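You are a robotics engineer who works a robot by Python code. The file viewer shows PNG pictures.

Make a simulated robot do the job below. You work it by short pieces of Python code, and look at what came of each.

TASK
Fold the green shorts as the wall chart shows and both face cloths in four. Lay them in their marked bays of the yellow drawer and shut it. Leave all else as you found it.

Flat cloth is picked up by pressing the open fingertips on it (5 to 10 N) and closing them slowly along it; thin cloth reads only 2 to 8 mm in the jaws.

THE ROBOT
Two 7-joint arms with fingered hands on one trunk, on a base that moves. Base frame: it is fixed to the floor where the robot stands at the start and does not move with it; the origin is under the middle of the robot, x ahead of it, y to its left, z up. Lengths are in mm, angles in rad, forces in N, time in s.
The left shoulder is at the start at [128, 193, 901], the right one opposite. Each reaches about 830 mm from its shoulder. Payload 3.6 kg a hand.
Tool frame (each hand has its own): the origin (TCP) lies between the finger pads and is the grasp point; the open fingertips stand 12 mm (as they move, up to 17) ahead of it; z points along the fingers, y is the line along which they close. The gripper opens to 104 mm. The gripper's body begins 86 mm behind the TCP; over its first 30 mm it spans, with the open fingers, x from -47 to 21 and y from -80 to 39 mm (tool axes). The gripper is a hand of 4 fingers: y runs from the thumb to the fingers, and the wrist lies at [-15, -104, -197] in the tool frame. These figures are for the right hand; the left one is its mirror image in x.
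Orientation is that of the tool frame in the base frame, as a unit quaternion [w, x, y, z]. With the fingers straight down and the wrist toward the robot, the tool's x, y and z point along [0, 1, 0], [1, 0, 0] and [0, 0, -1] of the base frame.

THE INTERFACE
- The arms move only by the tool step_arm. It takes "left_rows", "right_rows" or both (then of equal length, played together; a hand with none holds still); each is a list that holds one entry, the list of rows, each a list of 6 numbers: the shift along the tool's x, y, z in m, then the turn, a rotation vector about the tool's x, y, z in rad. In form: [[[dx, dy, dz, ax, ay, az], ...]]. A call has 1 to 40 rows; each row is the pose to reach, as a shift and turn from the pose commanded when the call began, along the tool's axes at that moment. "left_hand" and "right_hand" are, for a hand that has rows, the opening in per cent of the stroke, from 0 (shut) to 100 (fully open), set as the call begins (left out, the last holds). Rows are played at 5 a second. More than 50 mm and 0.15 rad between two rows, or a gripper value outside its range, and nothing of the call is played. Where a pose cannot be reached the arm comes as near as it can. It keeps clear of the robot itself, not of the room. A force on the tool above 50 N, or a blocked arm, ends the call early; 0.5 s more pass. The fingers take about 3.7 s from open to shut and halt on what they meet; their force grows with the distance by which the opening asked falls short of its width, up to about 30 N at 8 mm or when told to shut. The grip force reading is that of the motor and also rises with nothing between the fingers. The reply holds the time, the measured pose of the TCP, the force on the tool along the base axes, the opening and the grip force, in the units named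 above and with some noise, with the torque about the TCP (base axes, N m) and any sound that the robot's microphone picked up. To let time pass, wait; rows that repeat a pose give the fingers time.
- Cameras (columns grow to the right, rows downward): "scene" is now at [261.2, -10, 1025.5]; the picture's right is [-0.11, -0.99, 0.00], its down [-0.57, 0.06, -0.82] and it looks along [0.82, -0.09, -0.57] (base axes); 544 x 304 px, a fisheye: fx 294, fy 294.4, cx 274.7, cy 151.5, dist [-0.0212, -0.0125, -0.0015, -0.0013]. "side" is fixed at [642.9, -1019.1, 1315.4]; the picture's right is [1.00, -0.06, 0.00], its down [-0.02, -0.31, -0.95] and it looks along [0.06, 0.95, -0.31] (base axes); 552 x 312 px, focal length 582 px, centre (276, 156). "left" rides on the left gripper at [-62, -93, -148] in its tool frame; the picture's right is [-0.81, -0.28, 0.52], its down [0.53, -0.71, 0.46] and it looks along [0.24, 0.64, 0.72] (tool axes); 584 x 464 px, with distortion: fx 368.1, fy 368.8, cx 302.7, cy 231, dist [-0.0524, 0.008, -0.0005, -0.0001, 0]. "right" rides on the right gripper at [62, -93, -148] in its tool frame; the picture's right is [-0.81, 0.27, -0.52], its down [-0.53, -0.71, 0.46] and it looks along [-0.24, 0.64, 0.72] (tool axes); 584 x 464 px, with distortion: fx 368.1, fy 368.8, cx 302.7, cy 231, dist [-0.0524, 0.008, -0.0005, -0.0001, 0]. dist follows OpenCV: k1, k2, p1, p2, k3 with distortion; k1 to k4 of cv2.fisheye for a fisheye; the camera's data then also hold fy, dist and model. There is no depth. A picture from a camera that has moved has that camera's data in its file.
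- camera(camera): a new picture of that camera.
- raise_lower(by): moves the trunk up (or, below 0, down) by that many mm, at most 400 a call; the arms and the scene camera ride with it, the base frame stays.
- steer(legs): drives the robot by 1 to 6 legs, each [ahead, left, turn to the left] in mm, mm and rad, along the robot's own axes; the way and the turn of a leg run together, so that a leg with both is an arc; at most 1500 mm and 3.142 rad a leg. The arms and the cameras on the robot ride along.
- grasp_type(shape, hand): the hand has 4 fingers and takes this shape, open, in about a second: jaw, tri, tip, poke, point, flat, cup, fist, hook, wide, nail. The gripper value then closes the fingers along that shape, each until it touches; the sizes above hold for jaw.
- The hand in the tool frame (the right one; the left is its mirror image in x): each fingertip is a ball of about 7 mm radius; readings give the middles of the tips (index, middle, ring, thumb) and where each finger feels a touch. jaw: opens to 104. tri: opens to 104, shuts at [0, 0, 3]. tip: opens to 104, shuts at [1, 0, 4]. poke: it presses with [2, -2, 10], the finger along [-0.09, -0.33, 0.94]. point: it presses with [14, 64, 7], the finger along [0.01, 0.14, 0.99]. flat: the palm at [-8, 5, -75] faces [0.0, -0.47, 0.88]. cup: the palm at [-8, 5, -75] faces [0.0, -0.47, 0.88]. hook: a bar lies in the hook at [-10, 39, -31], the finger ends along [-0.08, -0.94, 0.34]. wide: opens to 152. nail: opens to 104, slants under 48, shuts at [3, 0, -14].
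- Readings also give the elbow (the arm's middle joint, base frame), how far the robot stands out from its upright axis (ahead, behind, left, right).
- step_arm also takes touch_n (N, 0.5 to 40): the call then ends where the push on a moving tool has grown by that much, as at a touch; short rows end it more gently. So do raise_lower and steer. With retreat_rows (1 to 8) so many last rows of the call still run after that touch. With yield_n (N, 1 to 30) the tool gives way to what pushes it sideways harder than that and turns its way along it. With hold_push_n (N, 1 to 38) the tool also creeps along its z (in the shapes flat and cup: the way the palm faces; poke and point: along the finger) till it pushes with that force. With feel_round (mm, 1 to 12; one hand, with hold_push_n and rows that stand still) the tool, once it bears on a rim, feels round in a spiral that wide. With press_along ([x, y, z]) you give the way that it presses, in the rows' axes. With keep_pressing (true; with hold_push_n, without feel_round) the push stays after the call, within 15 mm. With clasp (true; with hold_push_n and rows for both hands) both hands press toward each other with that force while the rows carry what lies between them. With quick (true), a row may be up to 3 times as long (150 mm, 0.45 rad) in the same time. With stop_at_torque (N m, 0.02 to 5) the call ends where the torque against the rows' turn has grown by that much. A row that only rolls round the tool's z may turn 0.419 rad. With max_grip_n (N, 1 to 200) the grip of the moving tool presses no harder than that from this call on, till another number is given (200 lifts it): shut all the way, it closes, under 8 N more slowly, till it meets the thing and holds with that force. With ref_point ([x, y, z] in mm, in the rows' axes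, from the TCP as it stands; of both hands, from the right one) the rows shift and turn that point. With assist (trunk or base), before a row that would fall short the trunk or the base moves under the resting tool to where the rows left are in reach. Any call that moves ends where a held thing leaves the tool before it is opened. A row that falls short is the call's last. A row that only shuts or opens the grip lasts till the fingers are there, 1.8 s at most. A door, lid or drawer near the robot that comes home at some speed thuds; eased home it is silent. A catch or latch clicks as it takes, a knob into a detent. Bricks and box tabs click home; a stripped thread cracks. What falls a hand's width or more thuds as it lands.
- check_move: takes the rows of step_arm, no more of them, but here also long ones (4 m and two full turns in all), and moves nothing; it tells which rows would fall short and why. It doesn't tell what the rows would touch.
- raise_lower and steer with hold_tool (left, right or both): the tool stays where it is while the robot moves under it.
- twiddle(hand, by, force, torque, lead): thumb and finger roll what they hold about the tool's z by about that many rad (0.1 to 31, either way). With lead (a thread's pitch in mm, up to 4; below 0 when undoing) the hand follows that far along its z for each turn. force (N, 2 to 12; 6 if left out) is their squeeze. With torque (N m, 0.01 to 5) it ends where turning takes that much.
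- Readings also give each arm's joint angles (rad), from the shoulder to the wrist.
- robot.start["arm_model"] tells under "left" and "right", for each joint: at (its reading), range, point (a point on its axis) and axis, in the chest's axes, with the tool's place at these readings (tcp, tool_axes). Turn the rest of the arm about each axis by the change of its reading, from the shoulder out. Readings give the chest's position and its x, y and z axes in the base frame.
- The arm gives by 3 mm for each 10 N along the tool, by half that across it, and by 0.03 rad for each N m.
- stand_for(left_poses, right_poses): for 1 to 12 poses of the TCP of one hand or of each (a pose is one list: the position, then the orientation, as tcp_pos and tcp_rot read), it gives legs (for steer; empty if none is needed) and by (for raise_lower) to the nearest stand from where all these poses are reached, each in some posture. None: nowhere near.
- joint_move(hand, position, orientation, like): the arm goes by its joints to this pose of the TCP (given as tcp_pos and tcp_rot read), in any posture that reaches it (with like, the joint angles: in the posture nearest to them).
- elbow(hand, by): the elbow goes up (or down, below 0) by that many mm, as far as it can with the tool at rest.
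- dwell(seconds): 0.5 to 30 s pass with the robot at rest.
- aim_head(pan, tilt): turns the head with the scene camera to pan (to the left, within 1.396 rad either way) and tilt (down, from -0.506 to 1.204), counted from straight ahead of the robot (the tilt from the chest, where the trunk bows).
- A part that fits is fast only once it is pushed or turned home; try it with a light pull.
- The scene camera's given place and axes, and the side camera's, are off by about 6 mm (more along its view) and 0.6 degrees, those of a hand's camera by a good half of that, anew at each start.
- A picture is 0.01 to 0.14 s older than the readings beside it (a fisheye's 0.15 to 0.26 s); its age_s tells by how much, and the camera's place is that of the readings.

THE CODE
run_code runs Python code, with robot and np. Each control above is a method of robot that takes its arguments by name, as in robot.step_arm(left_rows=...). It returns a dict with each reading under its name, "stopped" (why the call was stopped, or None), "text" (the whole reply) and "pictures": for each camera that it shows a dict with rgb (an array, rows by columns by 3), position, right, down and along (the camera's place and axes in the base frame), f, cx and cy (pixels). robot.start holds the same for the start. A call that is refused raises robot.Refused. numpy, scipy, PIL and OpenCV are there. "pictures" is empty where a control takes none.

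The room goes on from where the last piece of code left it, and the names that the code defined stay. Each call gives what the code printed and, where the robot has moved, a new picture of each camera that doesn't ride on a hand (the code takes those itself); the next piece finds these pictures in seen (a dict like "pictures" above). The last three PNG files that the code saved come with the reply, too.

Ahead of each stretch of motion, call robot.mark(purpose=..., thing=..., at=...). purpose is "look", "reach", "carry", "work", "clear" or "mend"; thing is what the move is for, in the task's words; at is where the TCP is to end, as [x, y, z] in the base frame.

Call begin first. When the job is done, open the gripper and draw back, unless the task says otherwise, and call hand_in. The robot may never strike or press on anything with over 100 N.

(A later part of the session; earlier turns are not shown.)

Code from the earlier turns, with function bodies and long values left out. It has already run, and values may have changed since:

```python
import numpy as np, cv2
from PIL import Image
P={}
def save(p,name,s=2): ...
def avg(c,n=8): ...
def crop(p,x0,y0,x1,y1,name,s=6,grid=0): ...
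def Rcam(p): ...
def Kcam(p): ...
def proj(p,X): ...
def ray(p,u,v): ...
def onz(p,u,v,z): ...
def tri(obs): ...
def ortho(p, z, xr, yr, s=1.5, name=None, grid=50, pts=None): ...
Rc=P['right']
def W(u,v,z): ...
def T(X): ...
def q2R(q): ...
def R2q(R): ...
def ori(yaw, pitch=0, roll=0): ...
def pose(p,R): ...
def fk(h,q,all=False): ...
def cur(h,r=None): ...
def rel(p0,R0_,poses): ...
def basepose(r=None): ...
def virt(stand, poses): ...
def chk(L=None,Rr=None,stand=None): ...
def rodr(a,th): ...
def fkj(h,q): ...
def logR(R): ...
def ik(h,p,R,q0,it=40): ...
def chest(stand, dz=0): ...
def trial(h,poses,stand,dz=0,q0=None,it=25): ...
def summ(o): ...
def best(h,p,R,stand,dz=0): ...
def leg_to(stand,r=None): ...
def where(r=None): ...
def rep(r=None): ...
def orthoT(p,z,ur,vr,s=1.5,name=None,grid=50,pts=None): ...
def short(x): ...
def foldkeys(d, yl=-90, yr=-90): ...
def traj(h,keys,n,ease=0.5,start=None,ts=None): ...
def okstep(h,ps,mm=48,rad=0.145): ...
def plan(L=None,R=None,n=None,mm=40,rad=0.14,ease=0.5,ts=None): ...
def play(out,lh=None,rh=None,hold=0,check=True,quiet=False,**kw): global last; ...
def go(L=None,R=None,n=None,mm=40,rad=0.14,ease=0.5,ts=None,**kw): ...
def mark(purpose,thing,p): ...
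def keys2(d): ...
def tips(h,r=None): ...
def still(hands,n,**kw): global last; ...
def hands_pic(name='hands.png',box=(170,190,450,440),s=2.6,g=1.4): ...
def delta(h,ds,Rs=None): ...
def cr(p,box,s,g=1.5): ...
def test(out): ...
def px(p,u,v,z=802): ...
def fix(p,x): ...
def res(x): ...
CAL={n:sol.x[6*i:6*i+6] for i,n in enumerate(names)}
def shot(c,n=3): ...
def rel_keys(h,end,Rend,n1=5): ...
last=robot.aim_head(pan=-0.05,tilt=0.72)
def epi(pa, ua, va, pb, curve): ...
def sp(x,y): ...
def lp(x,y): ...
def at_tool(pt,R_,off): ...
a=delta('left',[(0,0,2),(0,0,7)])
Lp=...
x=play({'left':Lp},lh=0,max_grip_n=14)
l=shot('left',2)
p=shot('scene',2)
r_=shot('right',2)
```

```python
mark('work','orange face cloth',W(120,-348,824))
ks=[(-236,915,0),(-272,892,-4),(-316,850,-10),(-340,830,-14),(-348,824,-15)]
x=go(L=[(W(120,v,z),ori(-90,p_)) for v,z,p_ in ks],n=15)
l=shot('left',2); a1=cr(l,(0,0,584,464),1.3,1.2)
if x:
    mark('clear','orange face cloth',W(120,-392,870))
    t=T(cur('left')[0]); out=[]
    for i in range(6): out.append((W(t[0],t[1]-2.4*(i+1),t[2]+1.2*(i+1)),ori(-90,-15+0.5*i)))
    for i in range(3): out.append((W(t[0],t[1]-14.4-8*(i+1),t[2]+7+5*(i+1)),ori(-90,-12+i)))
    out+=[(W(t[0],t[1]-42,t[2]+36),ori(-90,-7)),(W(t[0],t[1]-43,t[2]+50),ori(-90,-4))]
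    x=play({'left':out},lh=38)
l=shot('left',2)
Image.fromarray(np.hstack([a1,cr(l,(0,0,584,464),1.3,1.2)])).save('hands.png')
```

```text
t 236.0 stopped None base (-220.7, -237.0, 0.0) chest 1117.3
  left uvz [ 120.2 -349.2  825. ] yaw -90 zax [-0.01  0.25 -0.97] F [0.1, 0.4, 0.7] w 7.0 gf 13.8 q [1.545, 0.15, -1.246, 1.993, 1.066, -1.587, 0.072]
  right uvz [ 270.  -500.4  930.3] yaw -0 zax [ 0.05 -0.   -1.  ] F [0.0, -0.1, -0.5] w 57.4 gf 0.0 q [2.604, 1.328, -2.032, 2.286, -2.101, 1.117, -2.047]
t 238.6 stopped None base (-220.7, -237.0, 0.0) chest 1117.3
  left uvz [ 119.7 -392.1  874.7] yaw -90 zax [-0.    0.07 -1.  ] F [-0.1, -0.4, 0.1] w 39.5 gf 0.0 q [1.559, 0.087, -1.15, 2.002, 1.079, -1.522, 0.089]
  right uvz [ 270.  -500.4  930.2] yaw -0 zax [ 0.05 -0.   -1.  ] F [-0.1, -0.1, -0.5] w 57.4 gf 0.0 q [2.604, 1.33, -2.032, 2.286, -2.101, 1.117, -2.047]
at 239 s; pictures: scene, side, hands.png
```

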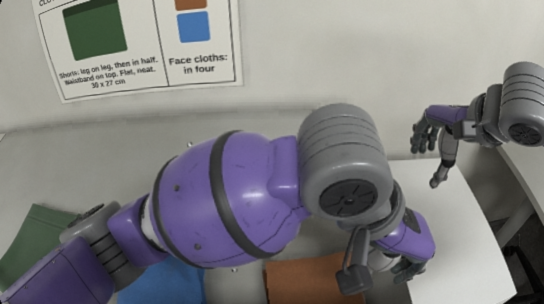

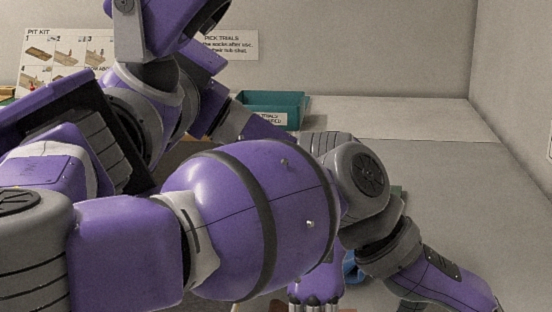

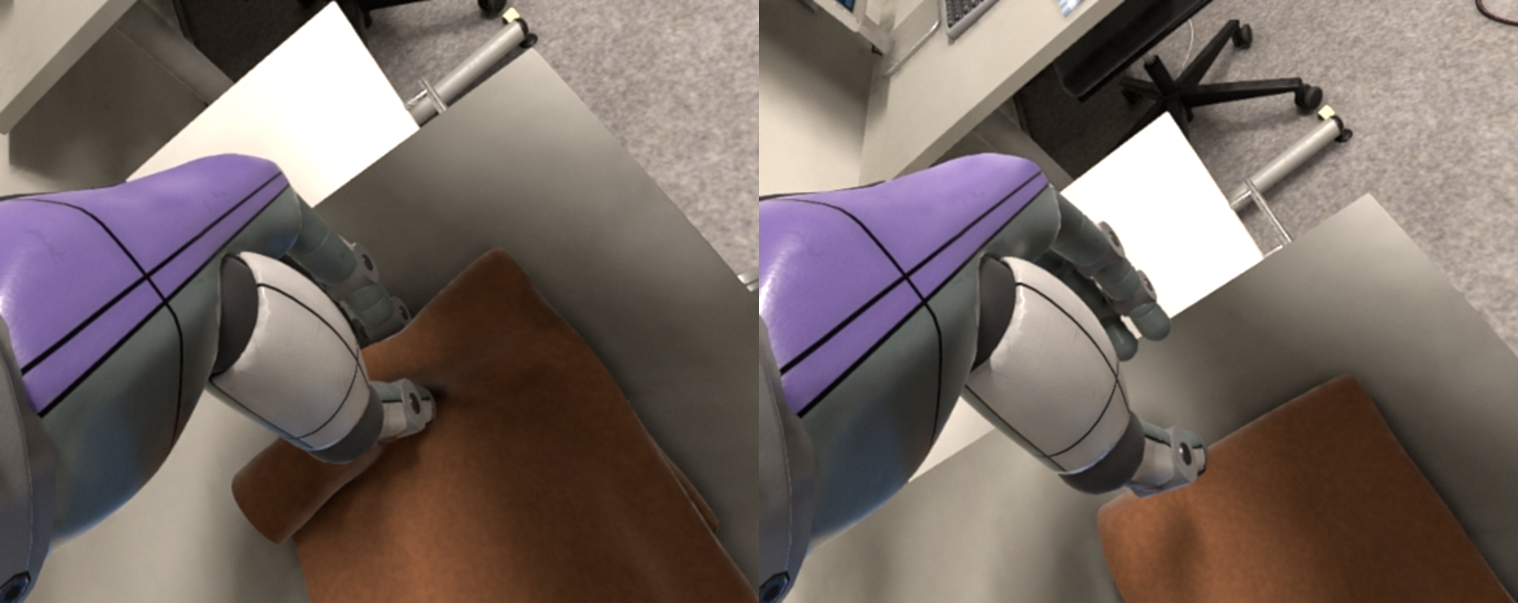

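```python
HK=np.array([-10,39,-31.])
def hookpose(u,v,z,pit,yaw=0): 
    R_=ori(yaw,pit); return (at_tool(W(u,v,z),R_,HK),R_)
for st_ in [(-620,170,0),(-620,210,0),(-680,170,0)]:
    for pit in (35,50):
        ks=[(W(st_[0]+520,st_[1]-240,930),ori(0,10)),hookpose(-50,-60,790,pit),hookpose(-42,-60,727,pit)]+[hookpose(u,-60,727,pit) for u in (-140,-240,-320,-380,-430)]
        print(st_,pit,short(chk(None,ks,st_))[:200]); print('    ',summ(trial('right',ks,st_)))
```

```text
(-620, 170, 0) 35 right hand would fall short: row 2, 3, 4, 5, 6, 7, 8 (row 2: joint 5 at its end (1 is at the shoulder); short by 119.0 mm and 0.279 rad; another posture of the arm reaches the last pose; with assist 
     0.24    X    X    X    X    X    X    X
(-620, 170, 0) 50 right hand would fall short: row 2, 3, 4, 5, 6, 7, 8 (row 2: joint 5 at its end (1 is at the shoulder); short by 142.0 mm and 0.506 rad; another posture of the arm reaches the last pose; with assist 
     0.24    X    X    X    X    X    X    X
(-620, 210, 0) 35 right hand would fall short: row 2, 3, 4, 5, 6, 7, 8 (row 2: joint 5 at its end (1 is at the shoulder); short by 119.0 mm and 0.279 rad; another posture of the arm reaches the last pose; with assist 
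     0.24    X    X    X    X    X    X    X
(-620, 210, 0) 50 right hand would fall short: row 2, 3, 4, 5, 6, 7, 8 (row 2: joint 5, 7 at its end (1 is at the shoulder); short by 118.0 mm and 0.419 rad; another posture of the arm reaches the last pose; with assi
     0.24    X    X    X    X    X    X    X
(-680, 170, 0) 35 right hand would fall short: row 2, 3, 4, 5, 6, 7, 8 (row 2: joint 5 at its end (1 is at the shoulder); short by 124.0 mm and 0.262 rad; another posture of the arm reaches the last pose; with assist 
     0.24    X    X    X    X    X    X    X
(-680, 170, 0) 50 right hand would fall short: row 2, 3, 4, 5, 6, 7, 8 (row 2: joint 5 at its end (1 is at the shoulder); short by 152.0 mm and 0.489 rad; another posture of the arm reaches the last pose; with assist 
     0.24    X    X    X    X    X    X    X
at 239 s; pictures: scene, side
```

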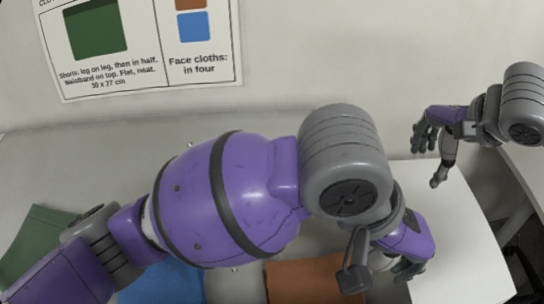

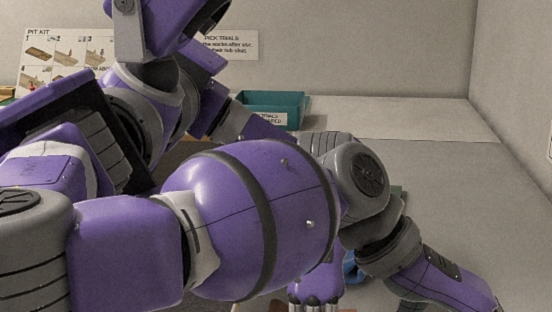

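```python
HK=np.array([10,39,-31.])
for st_ in [(-620,-290,0),(-620,-250,0),(-680,-250,0),(-660,-320,0)]:
    for pit in (35,50):
        ks=[(W(st_[0]+450,st_[1]+150,930),ori(0,10)),hookpose(-50,-60,790,pit),hookpose(-42,-60,727,pit)]+[hookpose(u,-60,727,pit) for u in (-140,-240,-320,-380,-430)]
        o=trial('left',ks,st_)
        print(st_,pit,short(chk(ks,None,st_))[:160]); print('    ',summ(o),o[2][0],o[-2][0])
```

```text
(-620, -290, 0) 35 left hand would fall short: row 1, 2 (row 1: joint 4 at its end (1 is at the shoulder); short by 120.0 mm and 0.576 rad; another posture of the arm reaches the 
        X 0.55 0.78 0.52 0.37 0.33 0.34 0.39 [ 0.98  0.89 -1.17  1.74 -0.72 -0.81  1.83] [ 0.16  1.13 -1.3   2.17 -1.49 -1.39  2.11]
(-620, -290, 0) 50 left hand would fall short: row 1, 2 (row 1: joint 4 at its end (1 is at the shoulder); short by 120.0 mm and 0.576 rad; another posture of the arm reaches the 
        X 0.71 0.79 0.73 0.59 0.56 0.52 0.45 [ 0.92  0.78 -1.17  1.53 -1.23 -0.89  2.21] [ 0.14  1.   -1.24  1.93 -1.75 -1.49  2.25]
(-620, -250, 0) 35 left hand would fall short: row 1, 2 (row 1: joint 4 at its end (1 is at the shoulder); short by 120.0 mm and 0.576 rad; another posture of the arm reaches the 
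        X 0.54 0.77 0.51 0.36 0.32 0.33 0.38 [ 1.03  0.81 -1.22  1.75 -0.69 -0.9   1.77] [ 0.2   1.02 -1.35  2.18 -1.48 -1.41  1.98]
(-620, -250, 0) 50 left hand would fall short: row 1, 2 (row 1: joint 4 at its end (1 is at the shoulder); short by 120.0 mm and 0.576 rad; another posture of the arm reaches the 
        X 0.70 0.88 0.72 0.58 0.55 0.53 0.47 [ 0.96  0.71 -1.23  1.54 -1.18 -0.95  2.12] [ 0.18  0.91 -1.29  1.94 -1.76 -1.48  2.14]
(-680, -250, 0) 35 left hand would fall short: row 1, 2 (row 1: joint 4 at its end (1 is at the shoulder); short by 120.0 mm and 0.576 rad; another posture of the arm reaches the 
        X 0.74 0.98 0.66 0.44 0.34 0.32 0.33 [ 1.11  0.7  -1.16  1.54 -0.64 -0.76  1.72] [ 0.31  1.02 -1.26  2.2  -1.32 -1.3   1.92]
(-680, -250, 0) 50 left hand would fall short: row 1, 2 (row 1: joint 4 at its end (1 is at the shoulder); short by 120.0 mm and 0.576 rad; another posture of the arm reaches the 
        X 0.90 0.84 0.86 0.66 0.57 0.55 0.56 [ 1.04  0.6  -1.15  1.33 -1.21 -0.8   2.16] [ 0.28  0.91 -1.22  1.96 -1.64 -1.36  2.12]
(-660, -320, 0) 35 left hand would fall short: row 1, 2 (row 1: joint 4 at its end (1 is at the shoulder); short by 120.0 mm and 0.576 rad; another posture of the arm reaches the 
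        X 0.70 0.93 0.63 0.44 0.36 0.35 0.37 [ 1.    0.86 -1.07  1.58 -0.7  -0.65  1.82] [ 0.15  1.21 -1.15  2.16 -1.41 -1.28  2.17]
(-660, -320, 0) 50 left hand would fall short: row 1, 2 (row 1: joint 4 at its end (1 is at the shoulder); short by 120.0 mm and 0.576 rad; another posture of the arm reaches the 
        X 0.86 0.69 0.75 0.66 0.59 0.58 0.52 [ 0.95  0.75 -1.06  1.37 -1.31 -0.74  2.31] [ 0.16  1.07 -1.13  1.93 -1.69 -1.4   2.32]
at 239 s; pictures: scene, side
```

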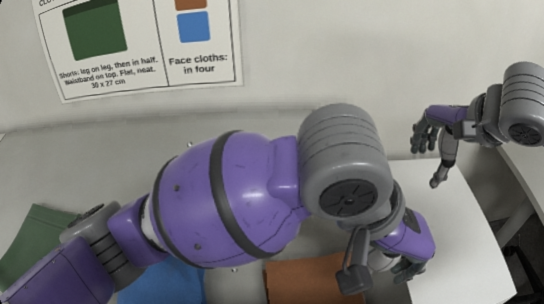

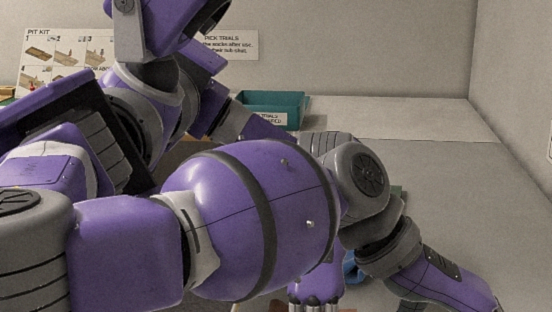

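```python
mark('reach','yellow drawer handle',W(-260,-405,875))
last=robot.steer(legs=[leg_to((-600,-250,0))]); last=robot.aim_head(pan=0.3,tilt=0.72); rep()
p=shot('scene',6); l=shot('left'); d=shot('side')
save(p,'scene.png',3)
orthoT(p,815,(-30,330),(-440,380),1.9,'o1.png')
x=tri([(fix(P['scene'],CAL['scene']),716/3-.5,522/3-.5),(fix(Rc,CAL['right']),272/2-.5,402/2-.5),(fix(P['s2'],CAL['scene']),887/3-.5,692/3-.5)]); print('handle left',T(x[0]),x[1])
x=tri([(fix(P['scene'],CAL['scene']),962/3-.5,538/3-.5),(fix(Rc,CAL['right']),455/2-.5,552/2-.5),(fix(P['s2'],CAL['scene']),1060/3-.5,721/3-.5)]); print('handle right',T(x[0]),x[1])
x=tri([(fix(P['scene'],CAL['scene']),722/3-.5,487/3-.5),(fix(Rc,CAL['right']),307/2-.5,372/2-.5)]); print('post left',T(x[0]),x[1])
```

```text
t 242.6 stopped None base (-597.4, -250.1, -0.1) chest 1117.3
  left uvz [-262.8 -404.6  874.3] yaw -90 zax [-0.    0.07 -1.  ] F [0.1, -0.2, -0.2] w 39.5 gf 0.1 q [1.559, 0.087, -1.152, 2.0, 1.079, -1.524, 0.089]
  right uvz [-112.6 -512.9  930.2] yaw -0 zax [ 0.05 -0.   -1.  ] F [0.4, 0.1, -0.5] w 57.4 gf 0.1 q [2.604, 1.328, -2.032, 2.286, -2.101, 1.117, -2.047]
handle left [-32.9   2.5 720. ] [1.3, 0.8, 1.7]
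handle right [ -23.9 -132.4  709.2] [0.6, 1.1, 1.6]
post left [ -1.3   5.  720. ] [0.9, 0.9]
at 243 s; pictures: scene, side, scene.png, o1.png
```

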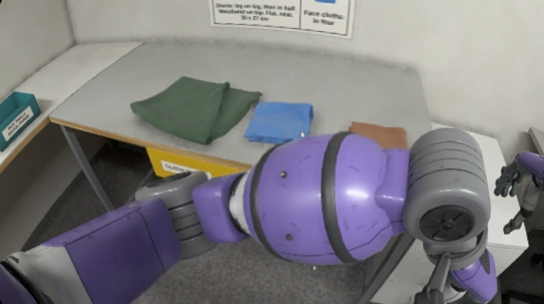

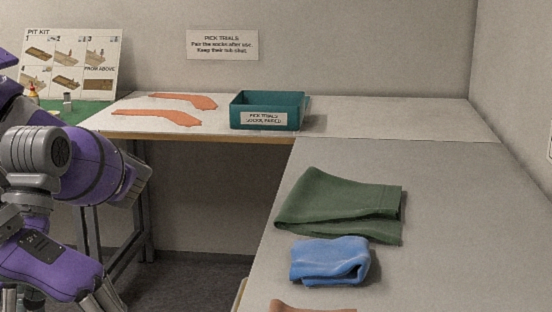

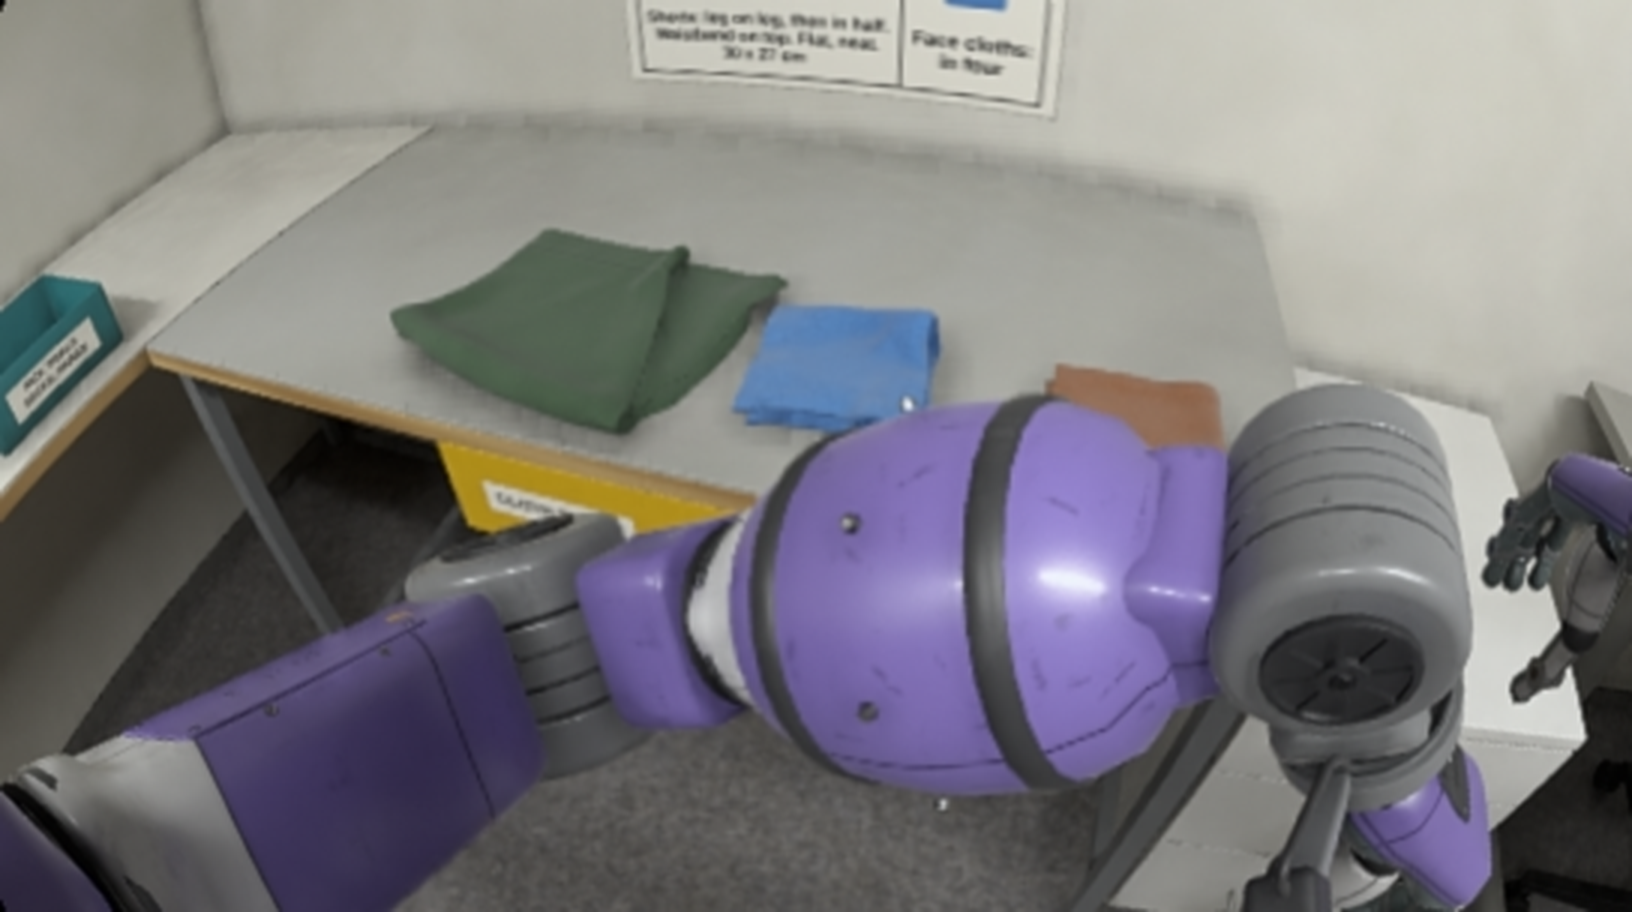

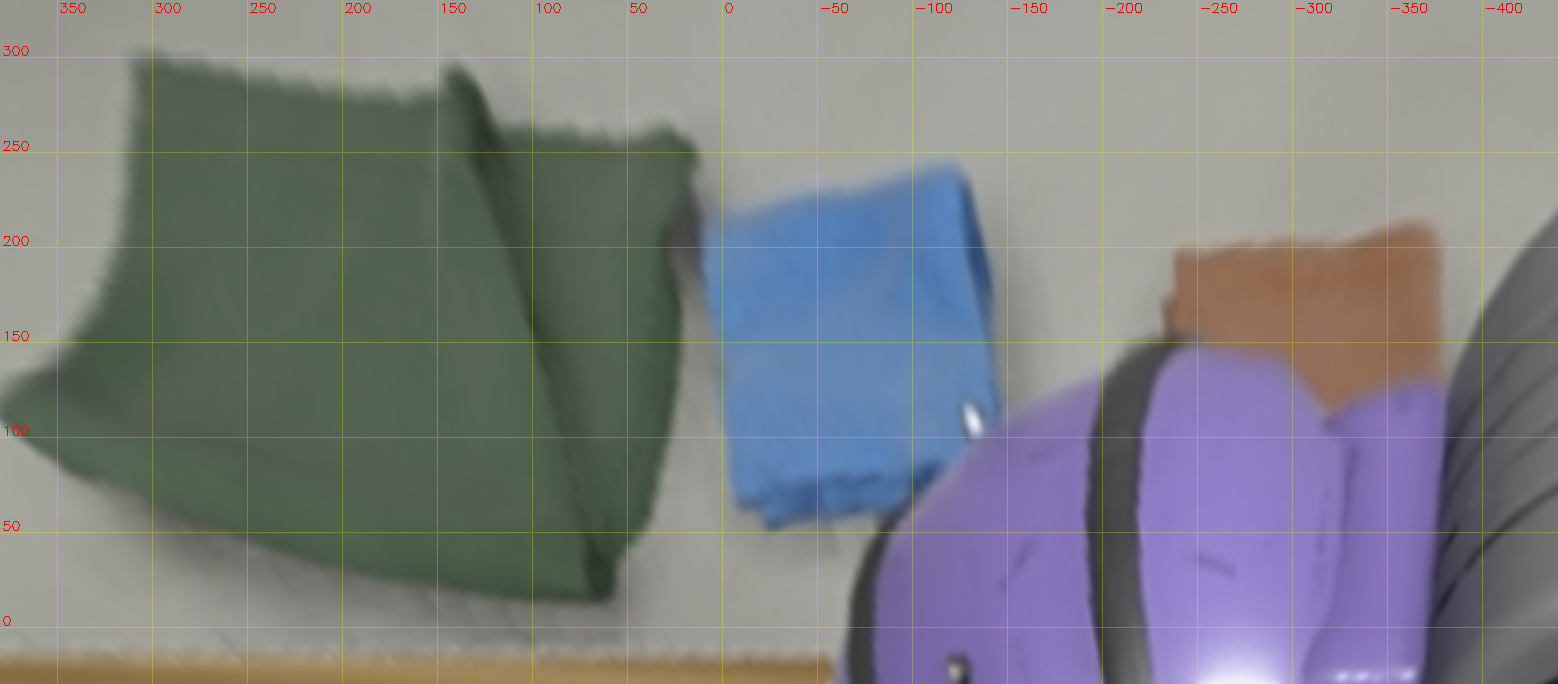

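```python
pp=hookpose(-95,-64,775,50)
mark('reach','yellow drawer handle',pp[0])
x=go(L=[(W(-170,-200,850),ori(-45,18)),pp],lh=60)
if x:
    last=robot.grasp_type(shape='hook',hand='left'); rep(); print(last['left_fingertips'],tips('left'))
    p=shot('scene',4); l=shot('left'); d=shot('side')
    save(l,'left.png',2); Image.fromarray(cr(p,(140,90,440,290),5,1.1)).save('z.png')
```

```text
t 246.5 stopped None base (-597.4, -250.1, -0.1) chest 1117.3
  left uvz [-96.3 -73.9 725.3] yaw 0 zax [ 0.76  0.01 -0.64] F [0.5, -0.3, 0.2] w 62.3 gf 0.0 q [0.197, 0.028, -0.026, 1.925, -0.73, -0.056, 0.745]
  right uvz [-112.6 -512.9  930.2] yaw -0 zax [ 0.05 -0.   -1.  ] F [0.0, 0.0, -0.1] w 57.4 gf 0.0 q [2.604, 1.328, -2.032, 2.286, -2.101, 1.117, -2.047]
t 248.1 stopped None base (-597.4, -250.1, -0.1) chest 1117.3
  left uvz [-96.1 -73.9 725.7] yaw 0 zax [ 0.77  0.   -0.64] F [0.4, -0.2, 0.0] w 40.0 gf 0.0 q [0.197, 0.03, -0.028, 1.927, -0.73, -0.059, 0.745]
  right uvz [-112.6 -512.9  930.2] yaw -0 zax [ 0.05 -0.   -1.  ] F [0.1, 0.0, -0.4] w 57.4 gf 0.0 q [2.604, 1.328, -2.032, 2.286, -2.101, 1.117, -2.047]
[[-8.1, 34.2, -15.5], [9.9, 40.9, -6.8], [28.1, 32.2, -14.5], [-49.0, 49.2, -43.3]] [[ -85.9  -82.1  761.8]
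 [ -75.   -64.   761.4]
 [ -86.5  -45.8  759.7]
 [ -97.3 -123.1  791.1]]
at 248 s; pictures: scene, side, left.png, z.png
```

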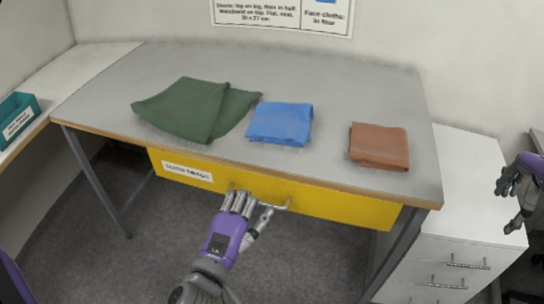

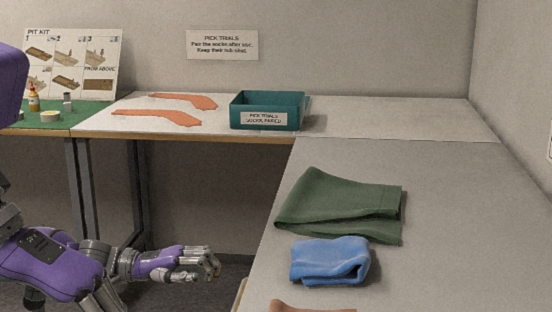

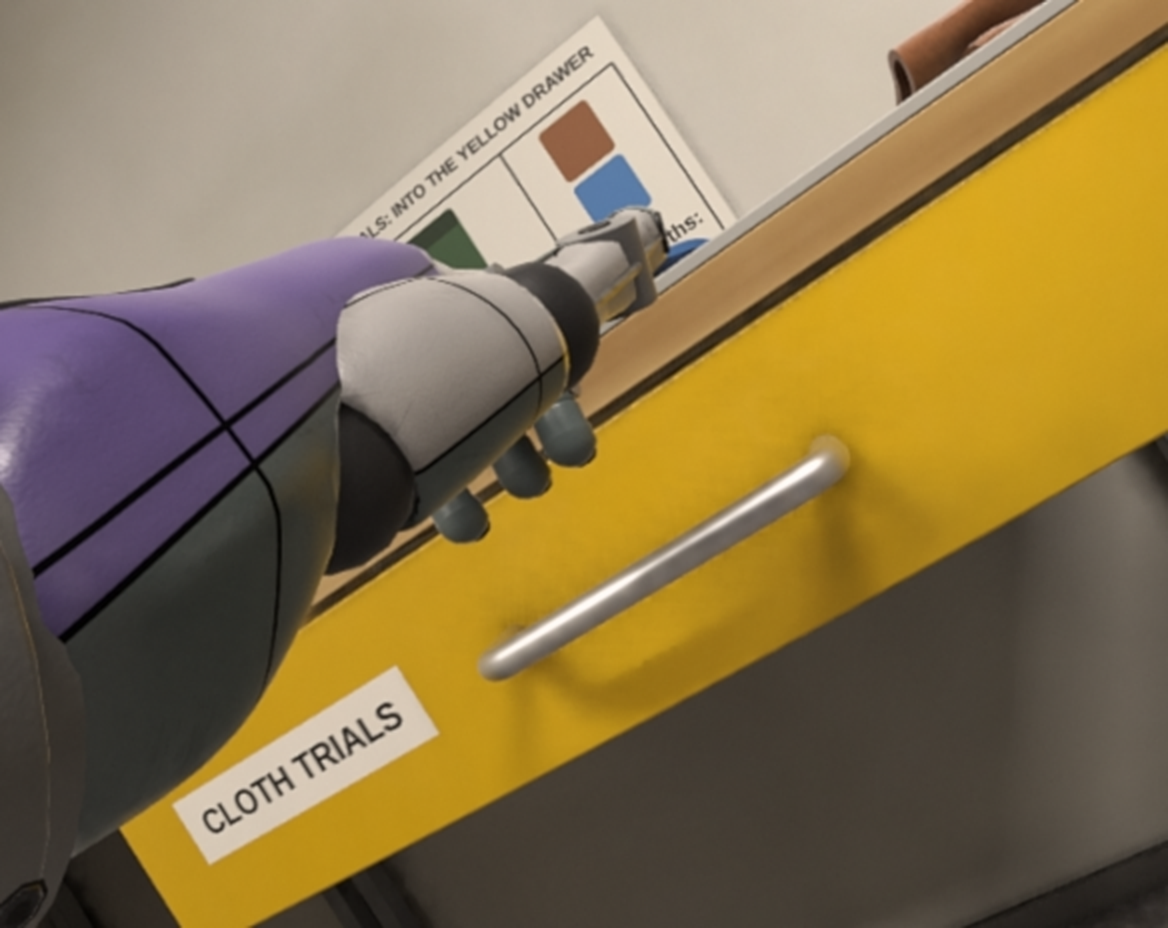

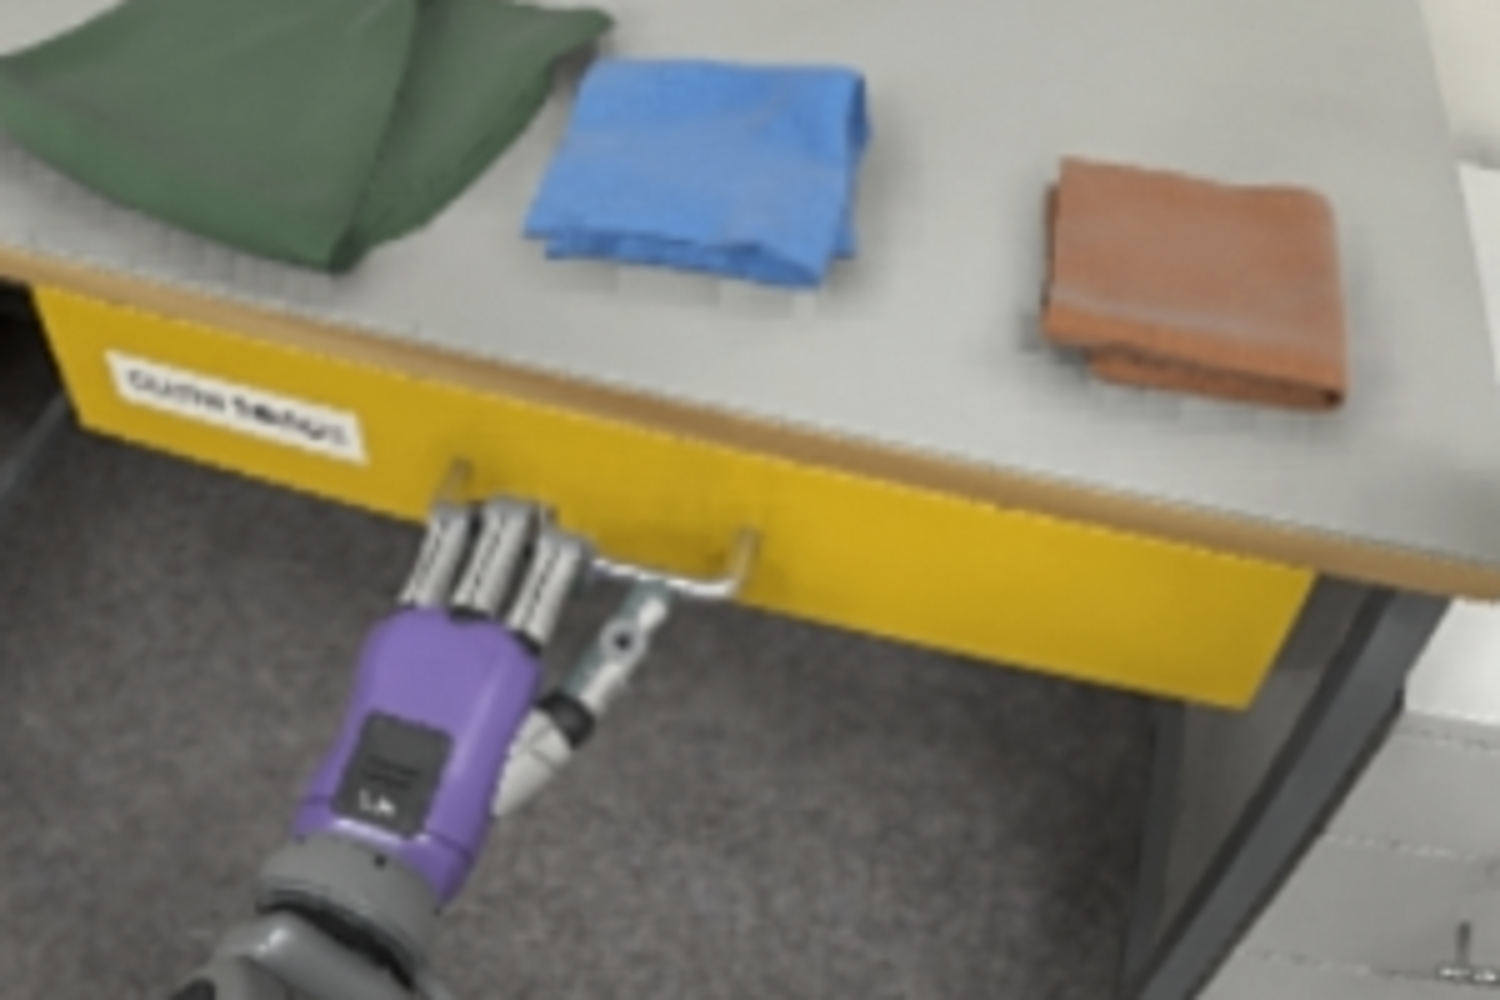

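```python
def sp(x,y): return (140+x/5-.5,90+y/5-.5)
def lp(x,y): return (x/2-.5,y/2-.5)
for nm,a,b in (('post R base',(750,537),(828,455)),('post L base',(462,467),(517,640)),('label TR',(353,413),(398,666)),('label BR',(368,465),(439,735)),('label TL',(104,351),(172,804))):
    x=tri([(p,*sp(*a)),(l,*lp(*b))]); print(nm,T(x[0]),x[1])
bar=[lp(495,665),lp(660,568),lp(825,467)]
for a in ((610,569),(660,580),(705,589)): print('bar',epi(p,*sp(*a),l,bar))
# bar thickness
print(np.linalg.norm(W(-33,-64,719)-l['position'])*33/2/368)
```

```text
post R base [   4.2 -134.2  714.8] [0.8, 0.8]
post L base [  4.4   7.8 716. ] [0.2, 0.2]
label TR [  7.   64.3 732.6] [0.0, 0.0]
label BR [  4.5  62.3 698.5] [1.3, 1.3]
label TL [  3.5 213.2 734.2] [1.1, 1.1]
bar (array([-32.2, -79.2, 716. ]), np.float64(0.8))
bar (array([ -31.9, -102.3,  716.4]), np.float64(1.1))
bar (array([ -30.8, -122.6,  716.3]), np.float64(1.0))
11.127250121327577
at 248 s; pictures: none, as the robot has not moved
```

```python
pe=hookpose(-31,-64,718,64)
mark('reach','yellow drawer handle',pe[0])
pull=[hookpose(u,-64,718,64) for u in (-130,-230,-330,-400,-440)]
print(test(plan(L=[hookpose(-34,-64,754,64),pe]+pull,n=30)))
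x=go(L=[hookpose(-55,-64,763,58),hookpose(-31.5,-64,751,64)],n=6)
if x:
    x=go(L=[pe],n=5,ease=0.2,touch_n=8)
    print(tips('left')); l=shot('left'); p=shot('scene'); Image.fromarray(np.hstack([cr(l,(150,100,500,400),2.4,1.1),cr(p,(200,150,320,270),6,1.1)])).save('z.png')
```

```text
left hand would fall short: row 28, 29, 30 (row 28: the arm would meet the robot's body; short by 8.0 mm and 0.0 rad; the last pose is in reach with the trunk moved by -100.0 mm; with assist the rob
t 251.2 stopped None base (-597.4, -250.1, -0.1) chest 1117.8
  left uvz [-20.7 -73.9 702.9] yaw 0 zax [ 0.9   0.   -0.44] F [0.3, -0.1, -0.1] w 40.0 gf 0.0 q [0.508, 0.225, -0.291, 1.414, 0.719, 0.529, -0.501]
  right uvz [-112.5 -512.9  930.2] yaw -0 zax [ 0.05 -0.   -1.  ] F [-0.1, -0.3, 0.0] w 57.4 gf 0.1 q [2.602, 1.328, -2.033, 2.286, -2.103, 1.117, -2.046]
t 253.0 stopped None base (-597.4, -250.1, -0.1) chest 1117.8
  left uvz [-20.1 -74.2 669.2] yaw 0 zax [ 0.9  -0.01 -0.44] F [3.5, -0.2, 0.8] w 39.9 gf 0.1 q [0.564, 0.234, -0.36, 1.239, 0.681, 0.646, -0.408]
  right uvz [-112.4 -512.9  930.1] yaw -0 zax [ 0.05 -0.   -1.  ] F [-0.1, 0.2, -0.2] w 57.4 gf 0.1 q [2.602, 1.328, -2.033, 2.286, -2.101, 1.115, -2.046]
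  left_touch : [[-8.7, 39.4, -23.4], None, [28.8, 37.4, -24.9], None]
[[ -19.9  -82.9  705.7]
 [ -12.4  -64.   707. ]
 [ -19.8  -46.2  703.7]
 [ -36.6 -123.   731.1]]
at 253 s; pictures: scene, side, z.png
```

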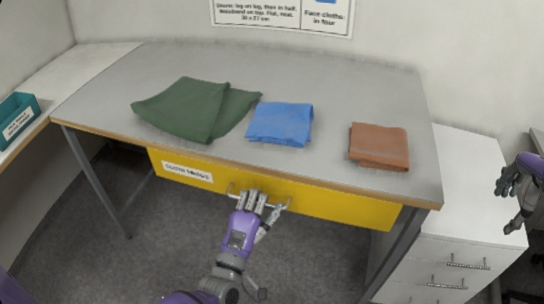

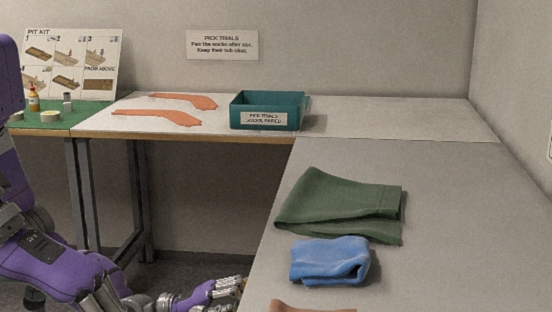

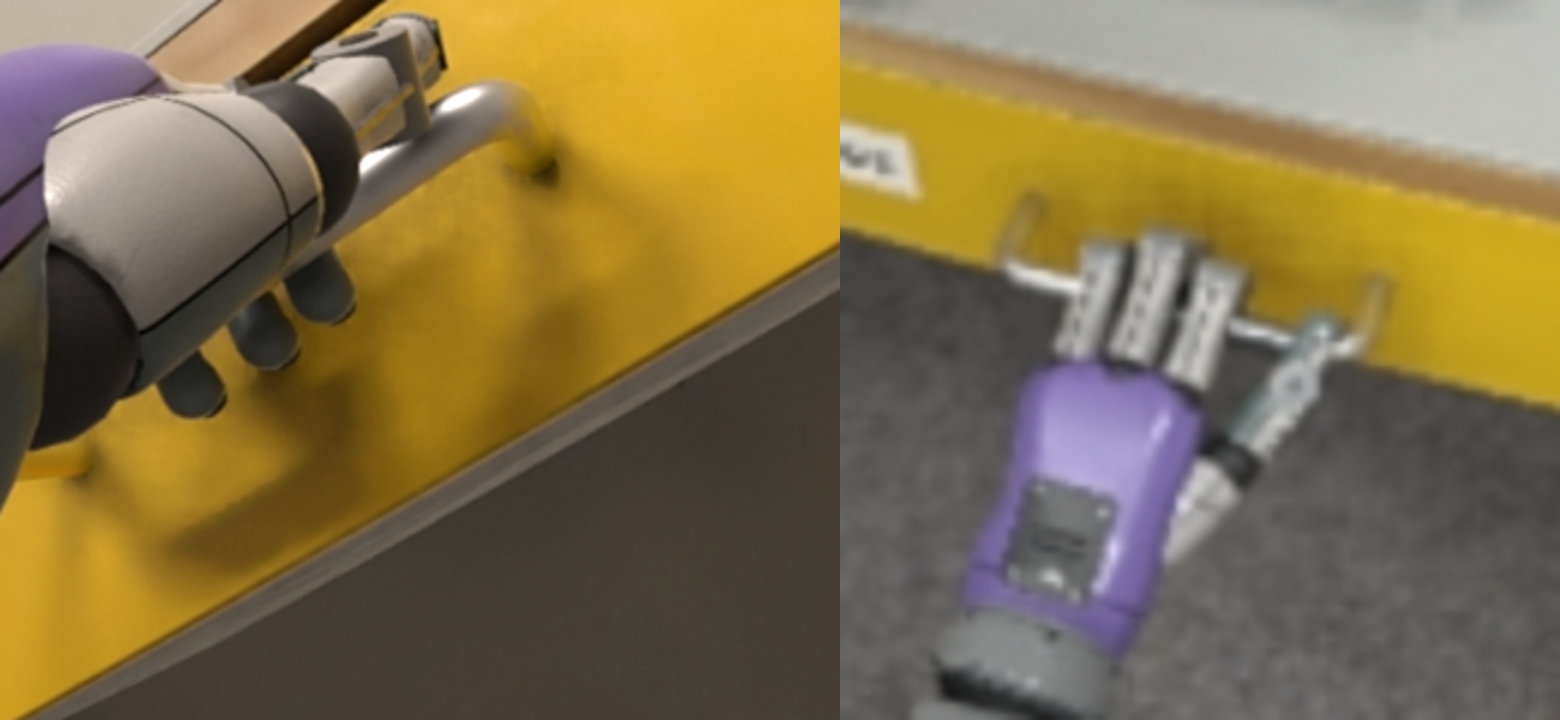

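```python
pe=hookpose(-252,-64,718,64)
mark('work','yellow drawer',pe[0])
x=go(L=[pe],n=15,ease=0.7)
p=shot('scene',3); save(p,'scene.png',3)
```

```text
t 256.4 stopped None base (-597.4, -250.1, -0.1) chest 1117.6
  left uvz [-241.1  -74.2  668.3] yaw -0 zax [ 0.9  -0.   -0.44] F [3.4, 0.6, 0.1] w 39.9 gf 0.1 q [-0.049, 0.33, -0.347, 1.656, 0.625, 0.888, -0.464]
  right uvz [-112.5 -512.9  930.2] yaw -0 zax [ 0.05 -0.   -1.  ] F [-0.1, 0.0, -0.1] w 57.4 gf 0.1 q [2.604, 1.328, -2.032, 2.286, -2.101, 1.117, -2.046]
  left_touch : [[-9.4, 38.5, -24.5], None, [29.8, 42.6, -27.7], None]
at 256 s; pictures: scene, side, scene.png
```

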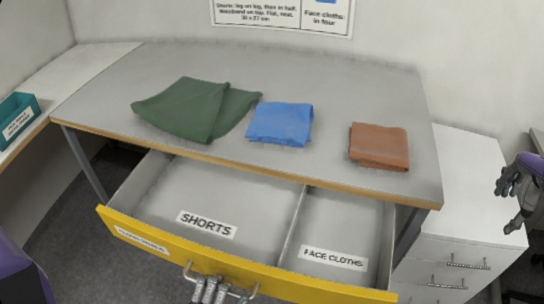

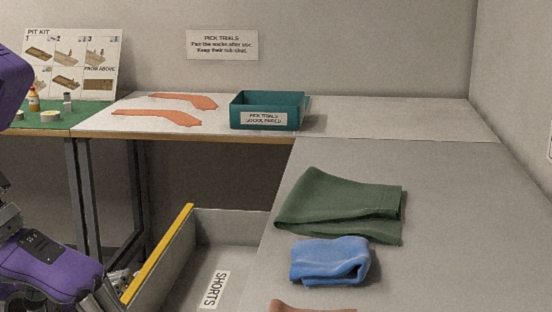

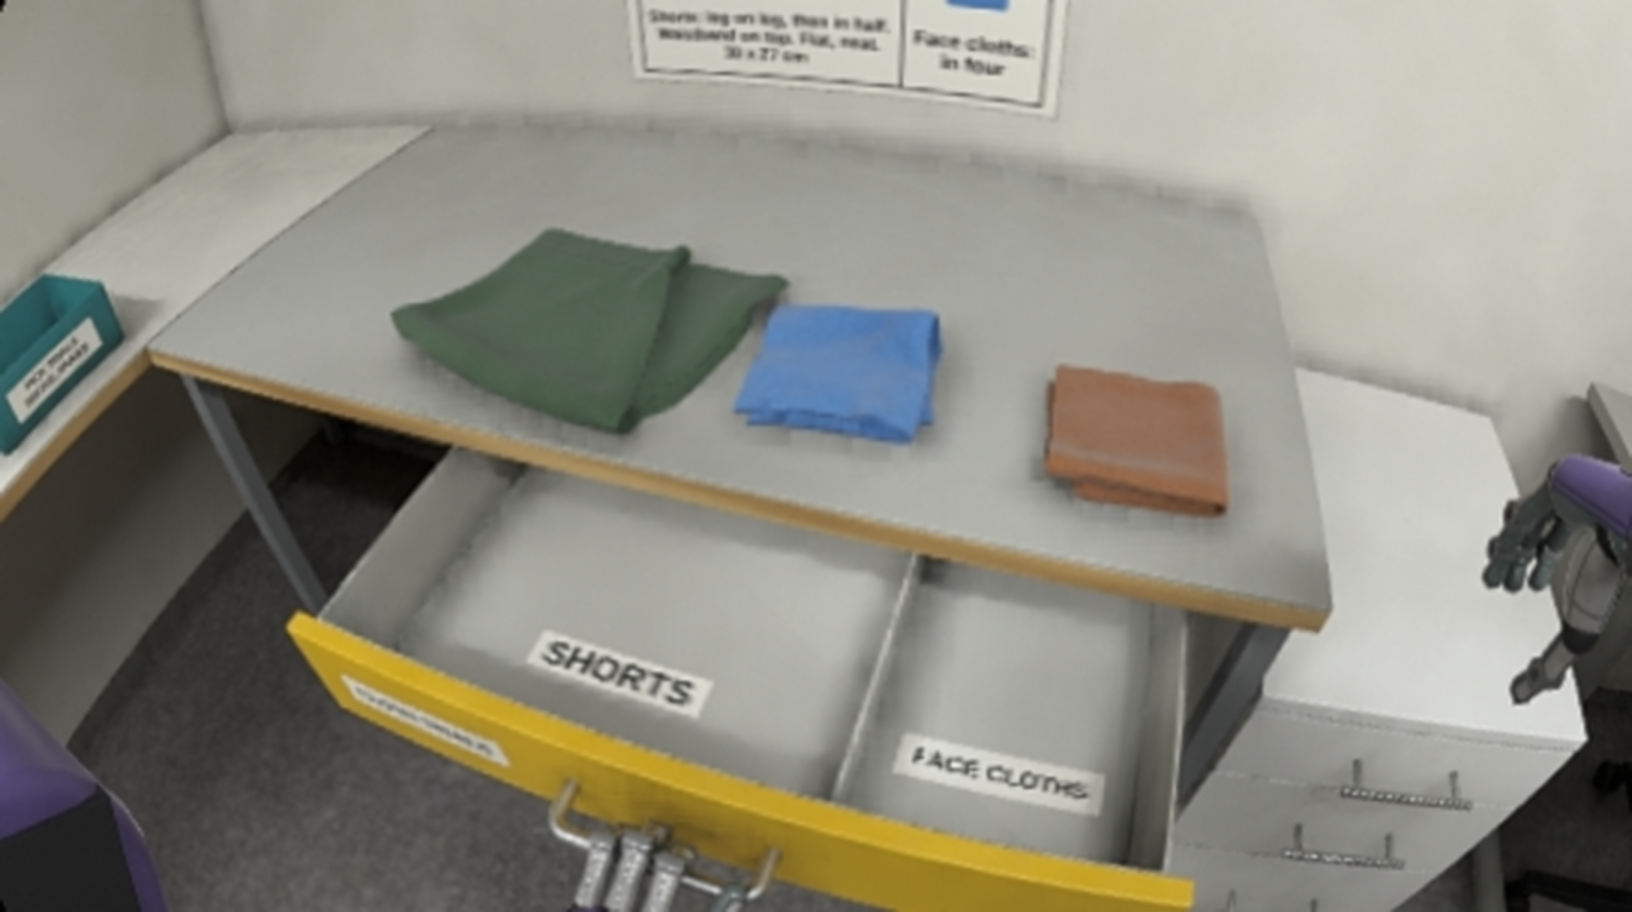

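```python
for ue in (-420,-400,-385,-370):
    pe=hookpose(ue,-64,718,64); res_=test(plan(L=[pe],n=12,ease=0.3))
    print(ue,res_[:100])
    if res_=='OK': break
mark('work','yellow drawer',pe[0])
x=go(L=[pe],n=12,ease=0.3,touch_n=8)
p=shot('scene',3); save(p,'scene.png',3)
```

```text
-420 left hand would fall short: row 12 (row 12: the arm would meet the robot's body; short by 11.0 mm an
-400 OK
t 262.7 stopped None base (-597.4, -250.1, -0.1) chest 1117.5
  left uvz [-389.6  -74.2  668.4] yaw -0 zax [ 0.9   0.01 -0.44] F [3.0, -1.2, -0.4] w 39.9 gf 0.0 q [-0.342, 0.363, -0.407, 1.62, 0.525, 1.234, -0.429]
  right uvz [-112.4 -513.   930.1] yaw -0 zax [ 0.05 -0.   -1.  ] F [0.3, 0.0, -0.2] w 57.4 gf 0.0 q [2.604, 1.328, -2.032, 2.286, -2.101, 1.117, -2.046]
  left_touch : [[-7.5, 39.1, -25.3], None, [29.4, 38.6, -24.9], None]
at 263 s; pictures: scene, side, scene.png
```

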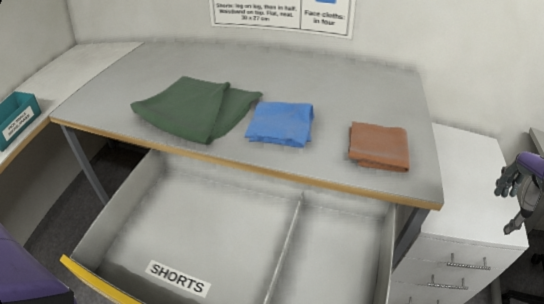

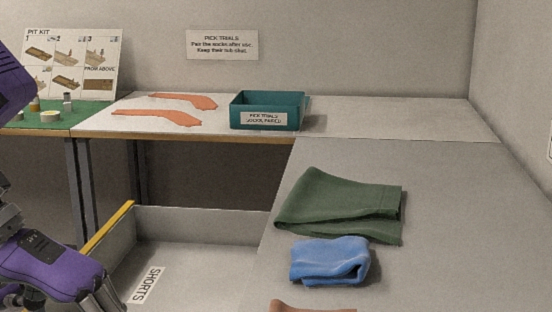

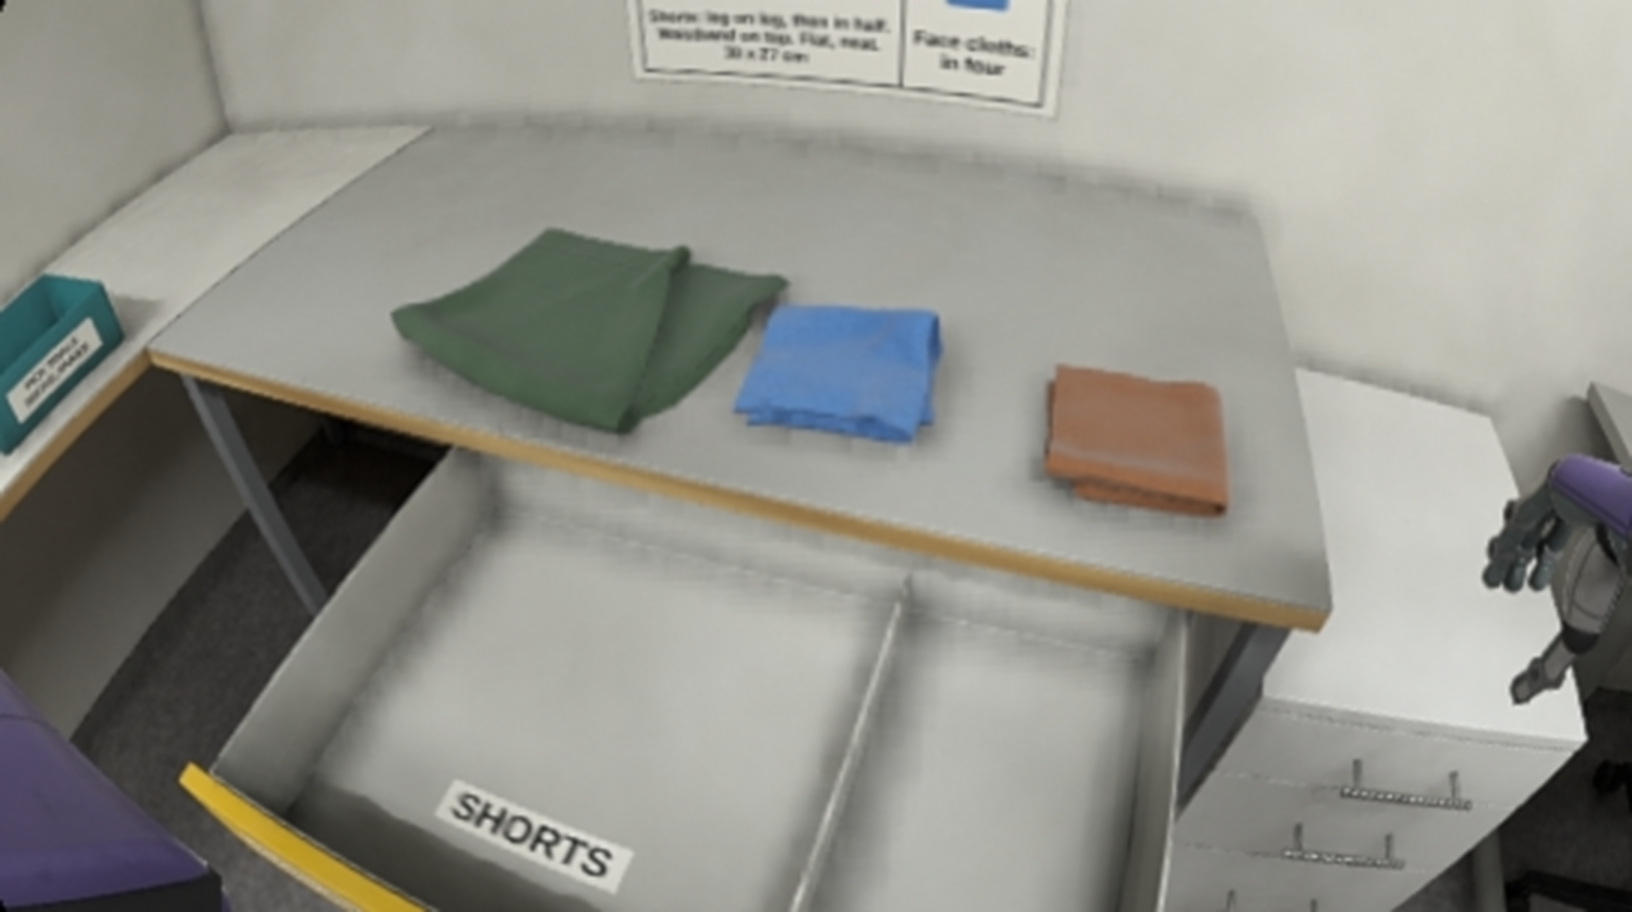

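```python
p=shot('scene',6); d=shot('side',6); P['s10']=p; P['d10']=d
Image.fromarray(cr(d,(60,180,300,312),6,1.3)).save('z.png')
Image.fromarray(np.hstack([orthoT(q,668,(-400,120),(-420,280),1.15) for q in (p,d)])).save('o1.png')
```

```text
at 263 s; pictures: z.png, o1.png
```

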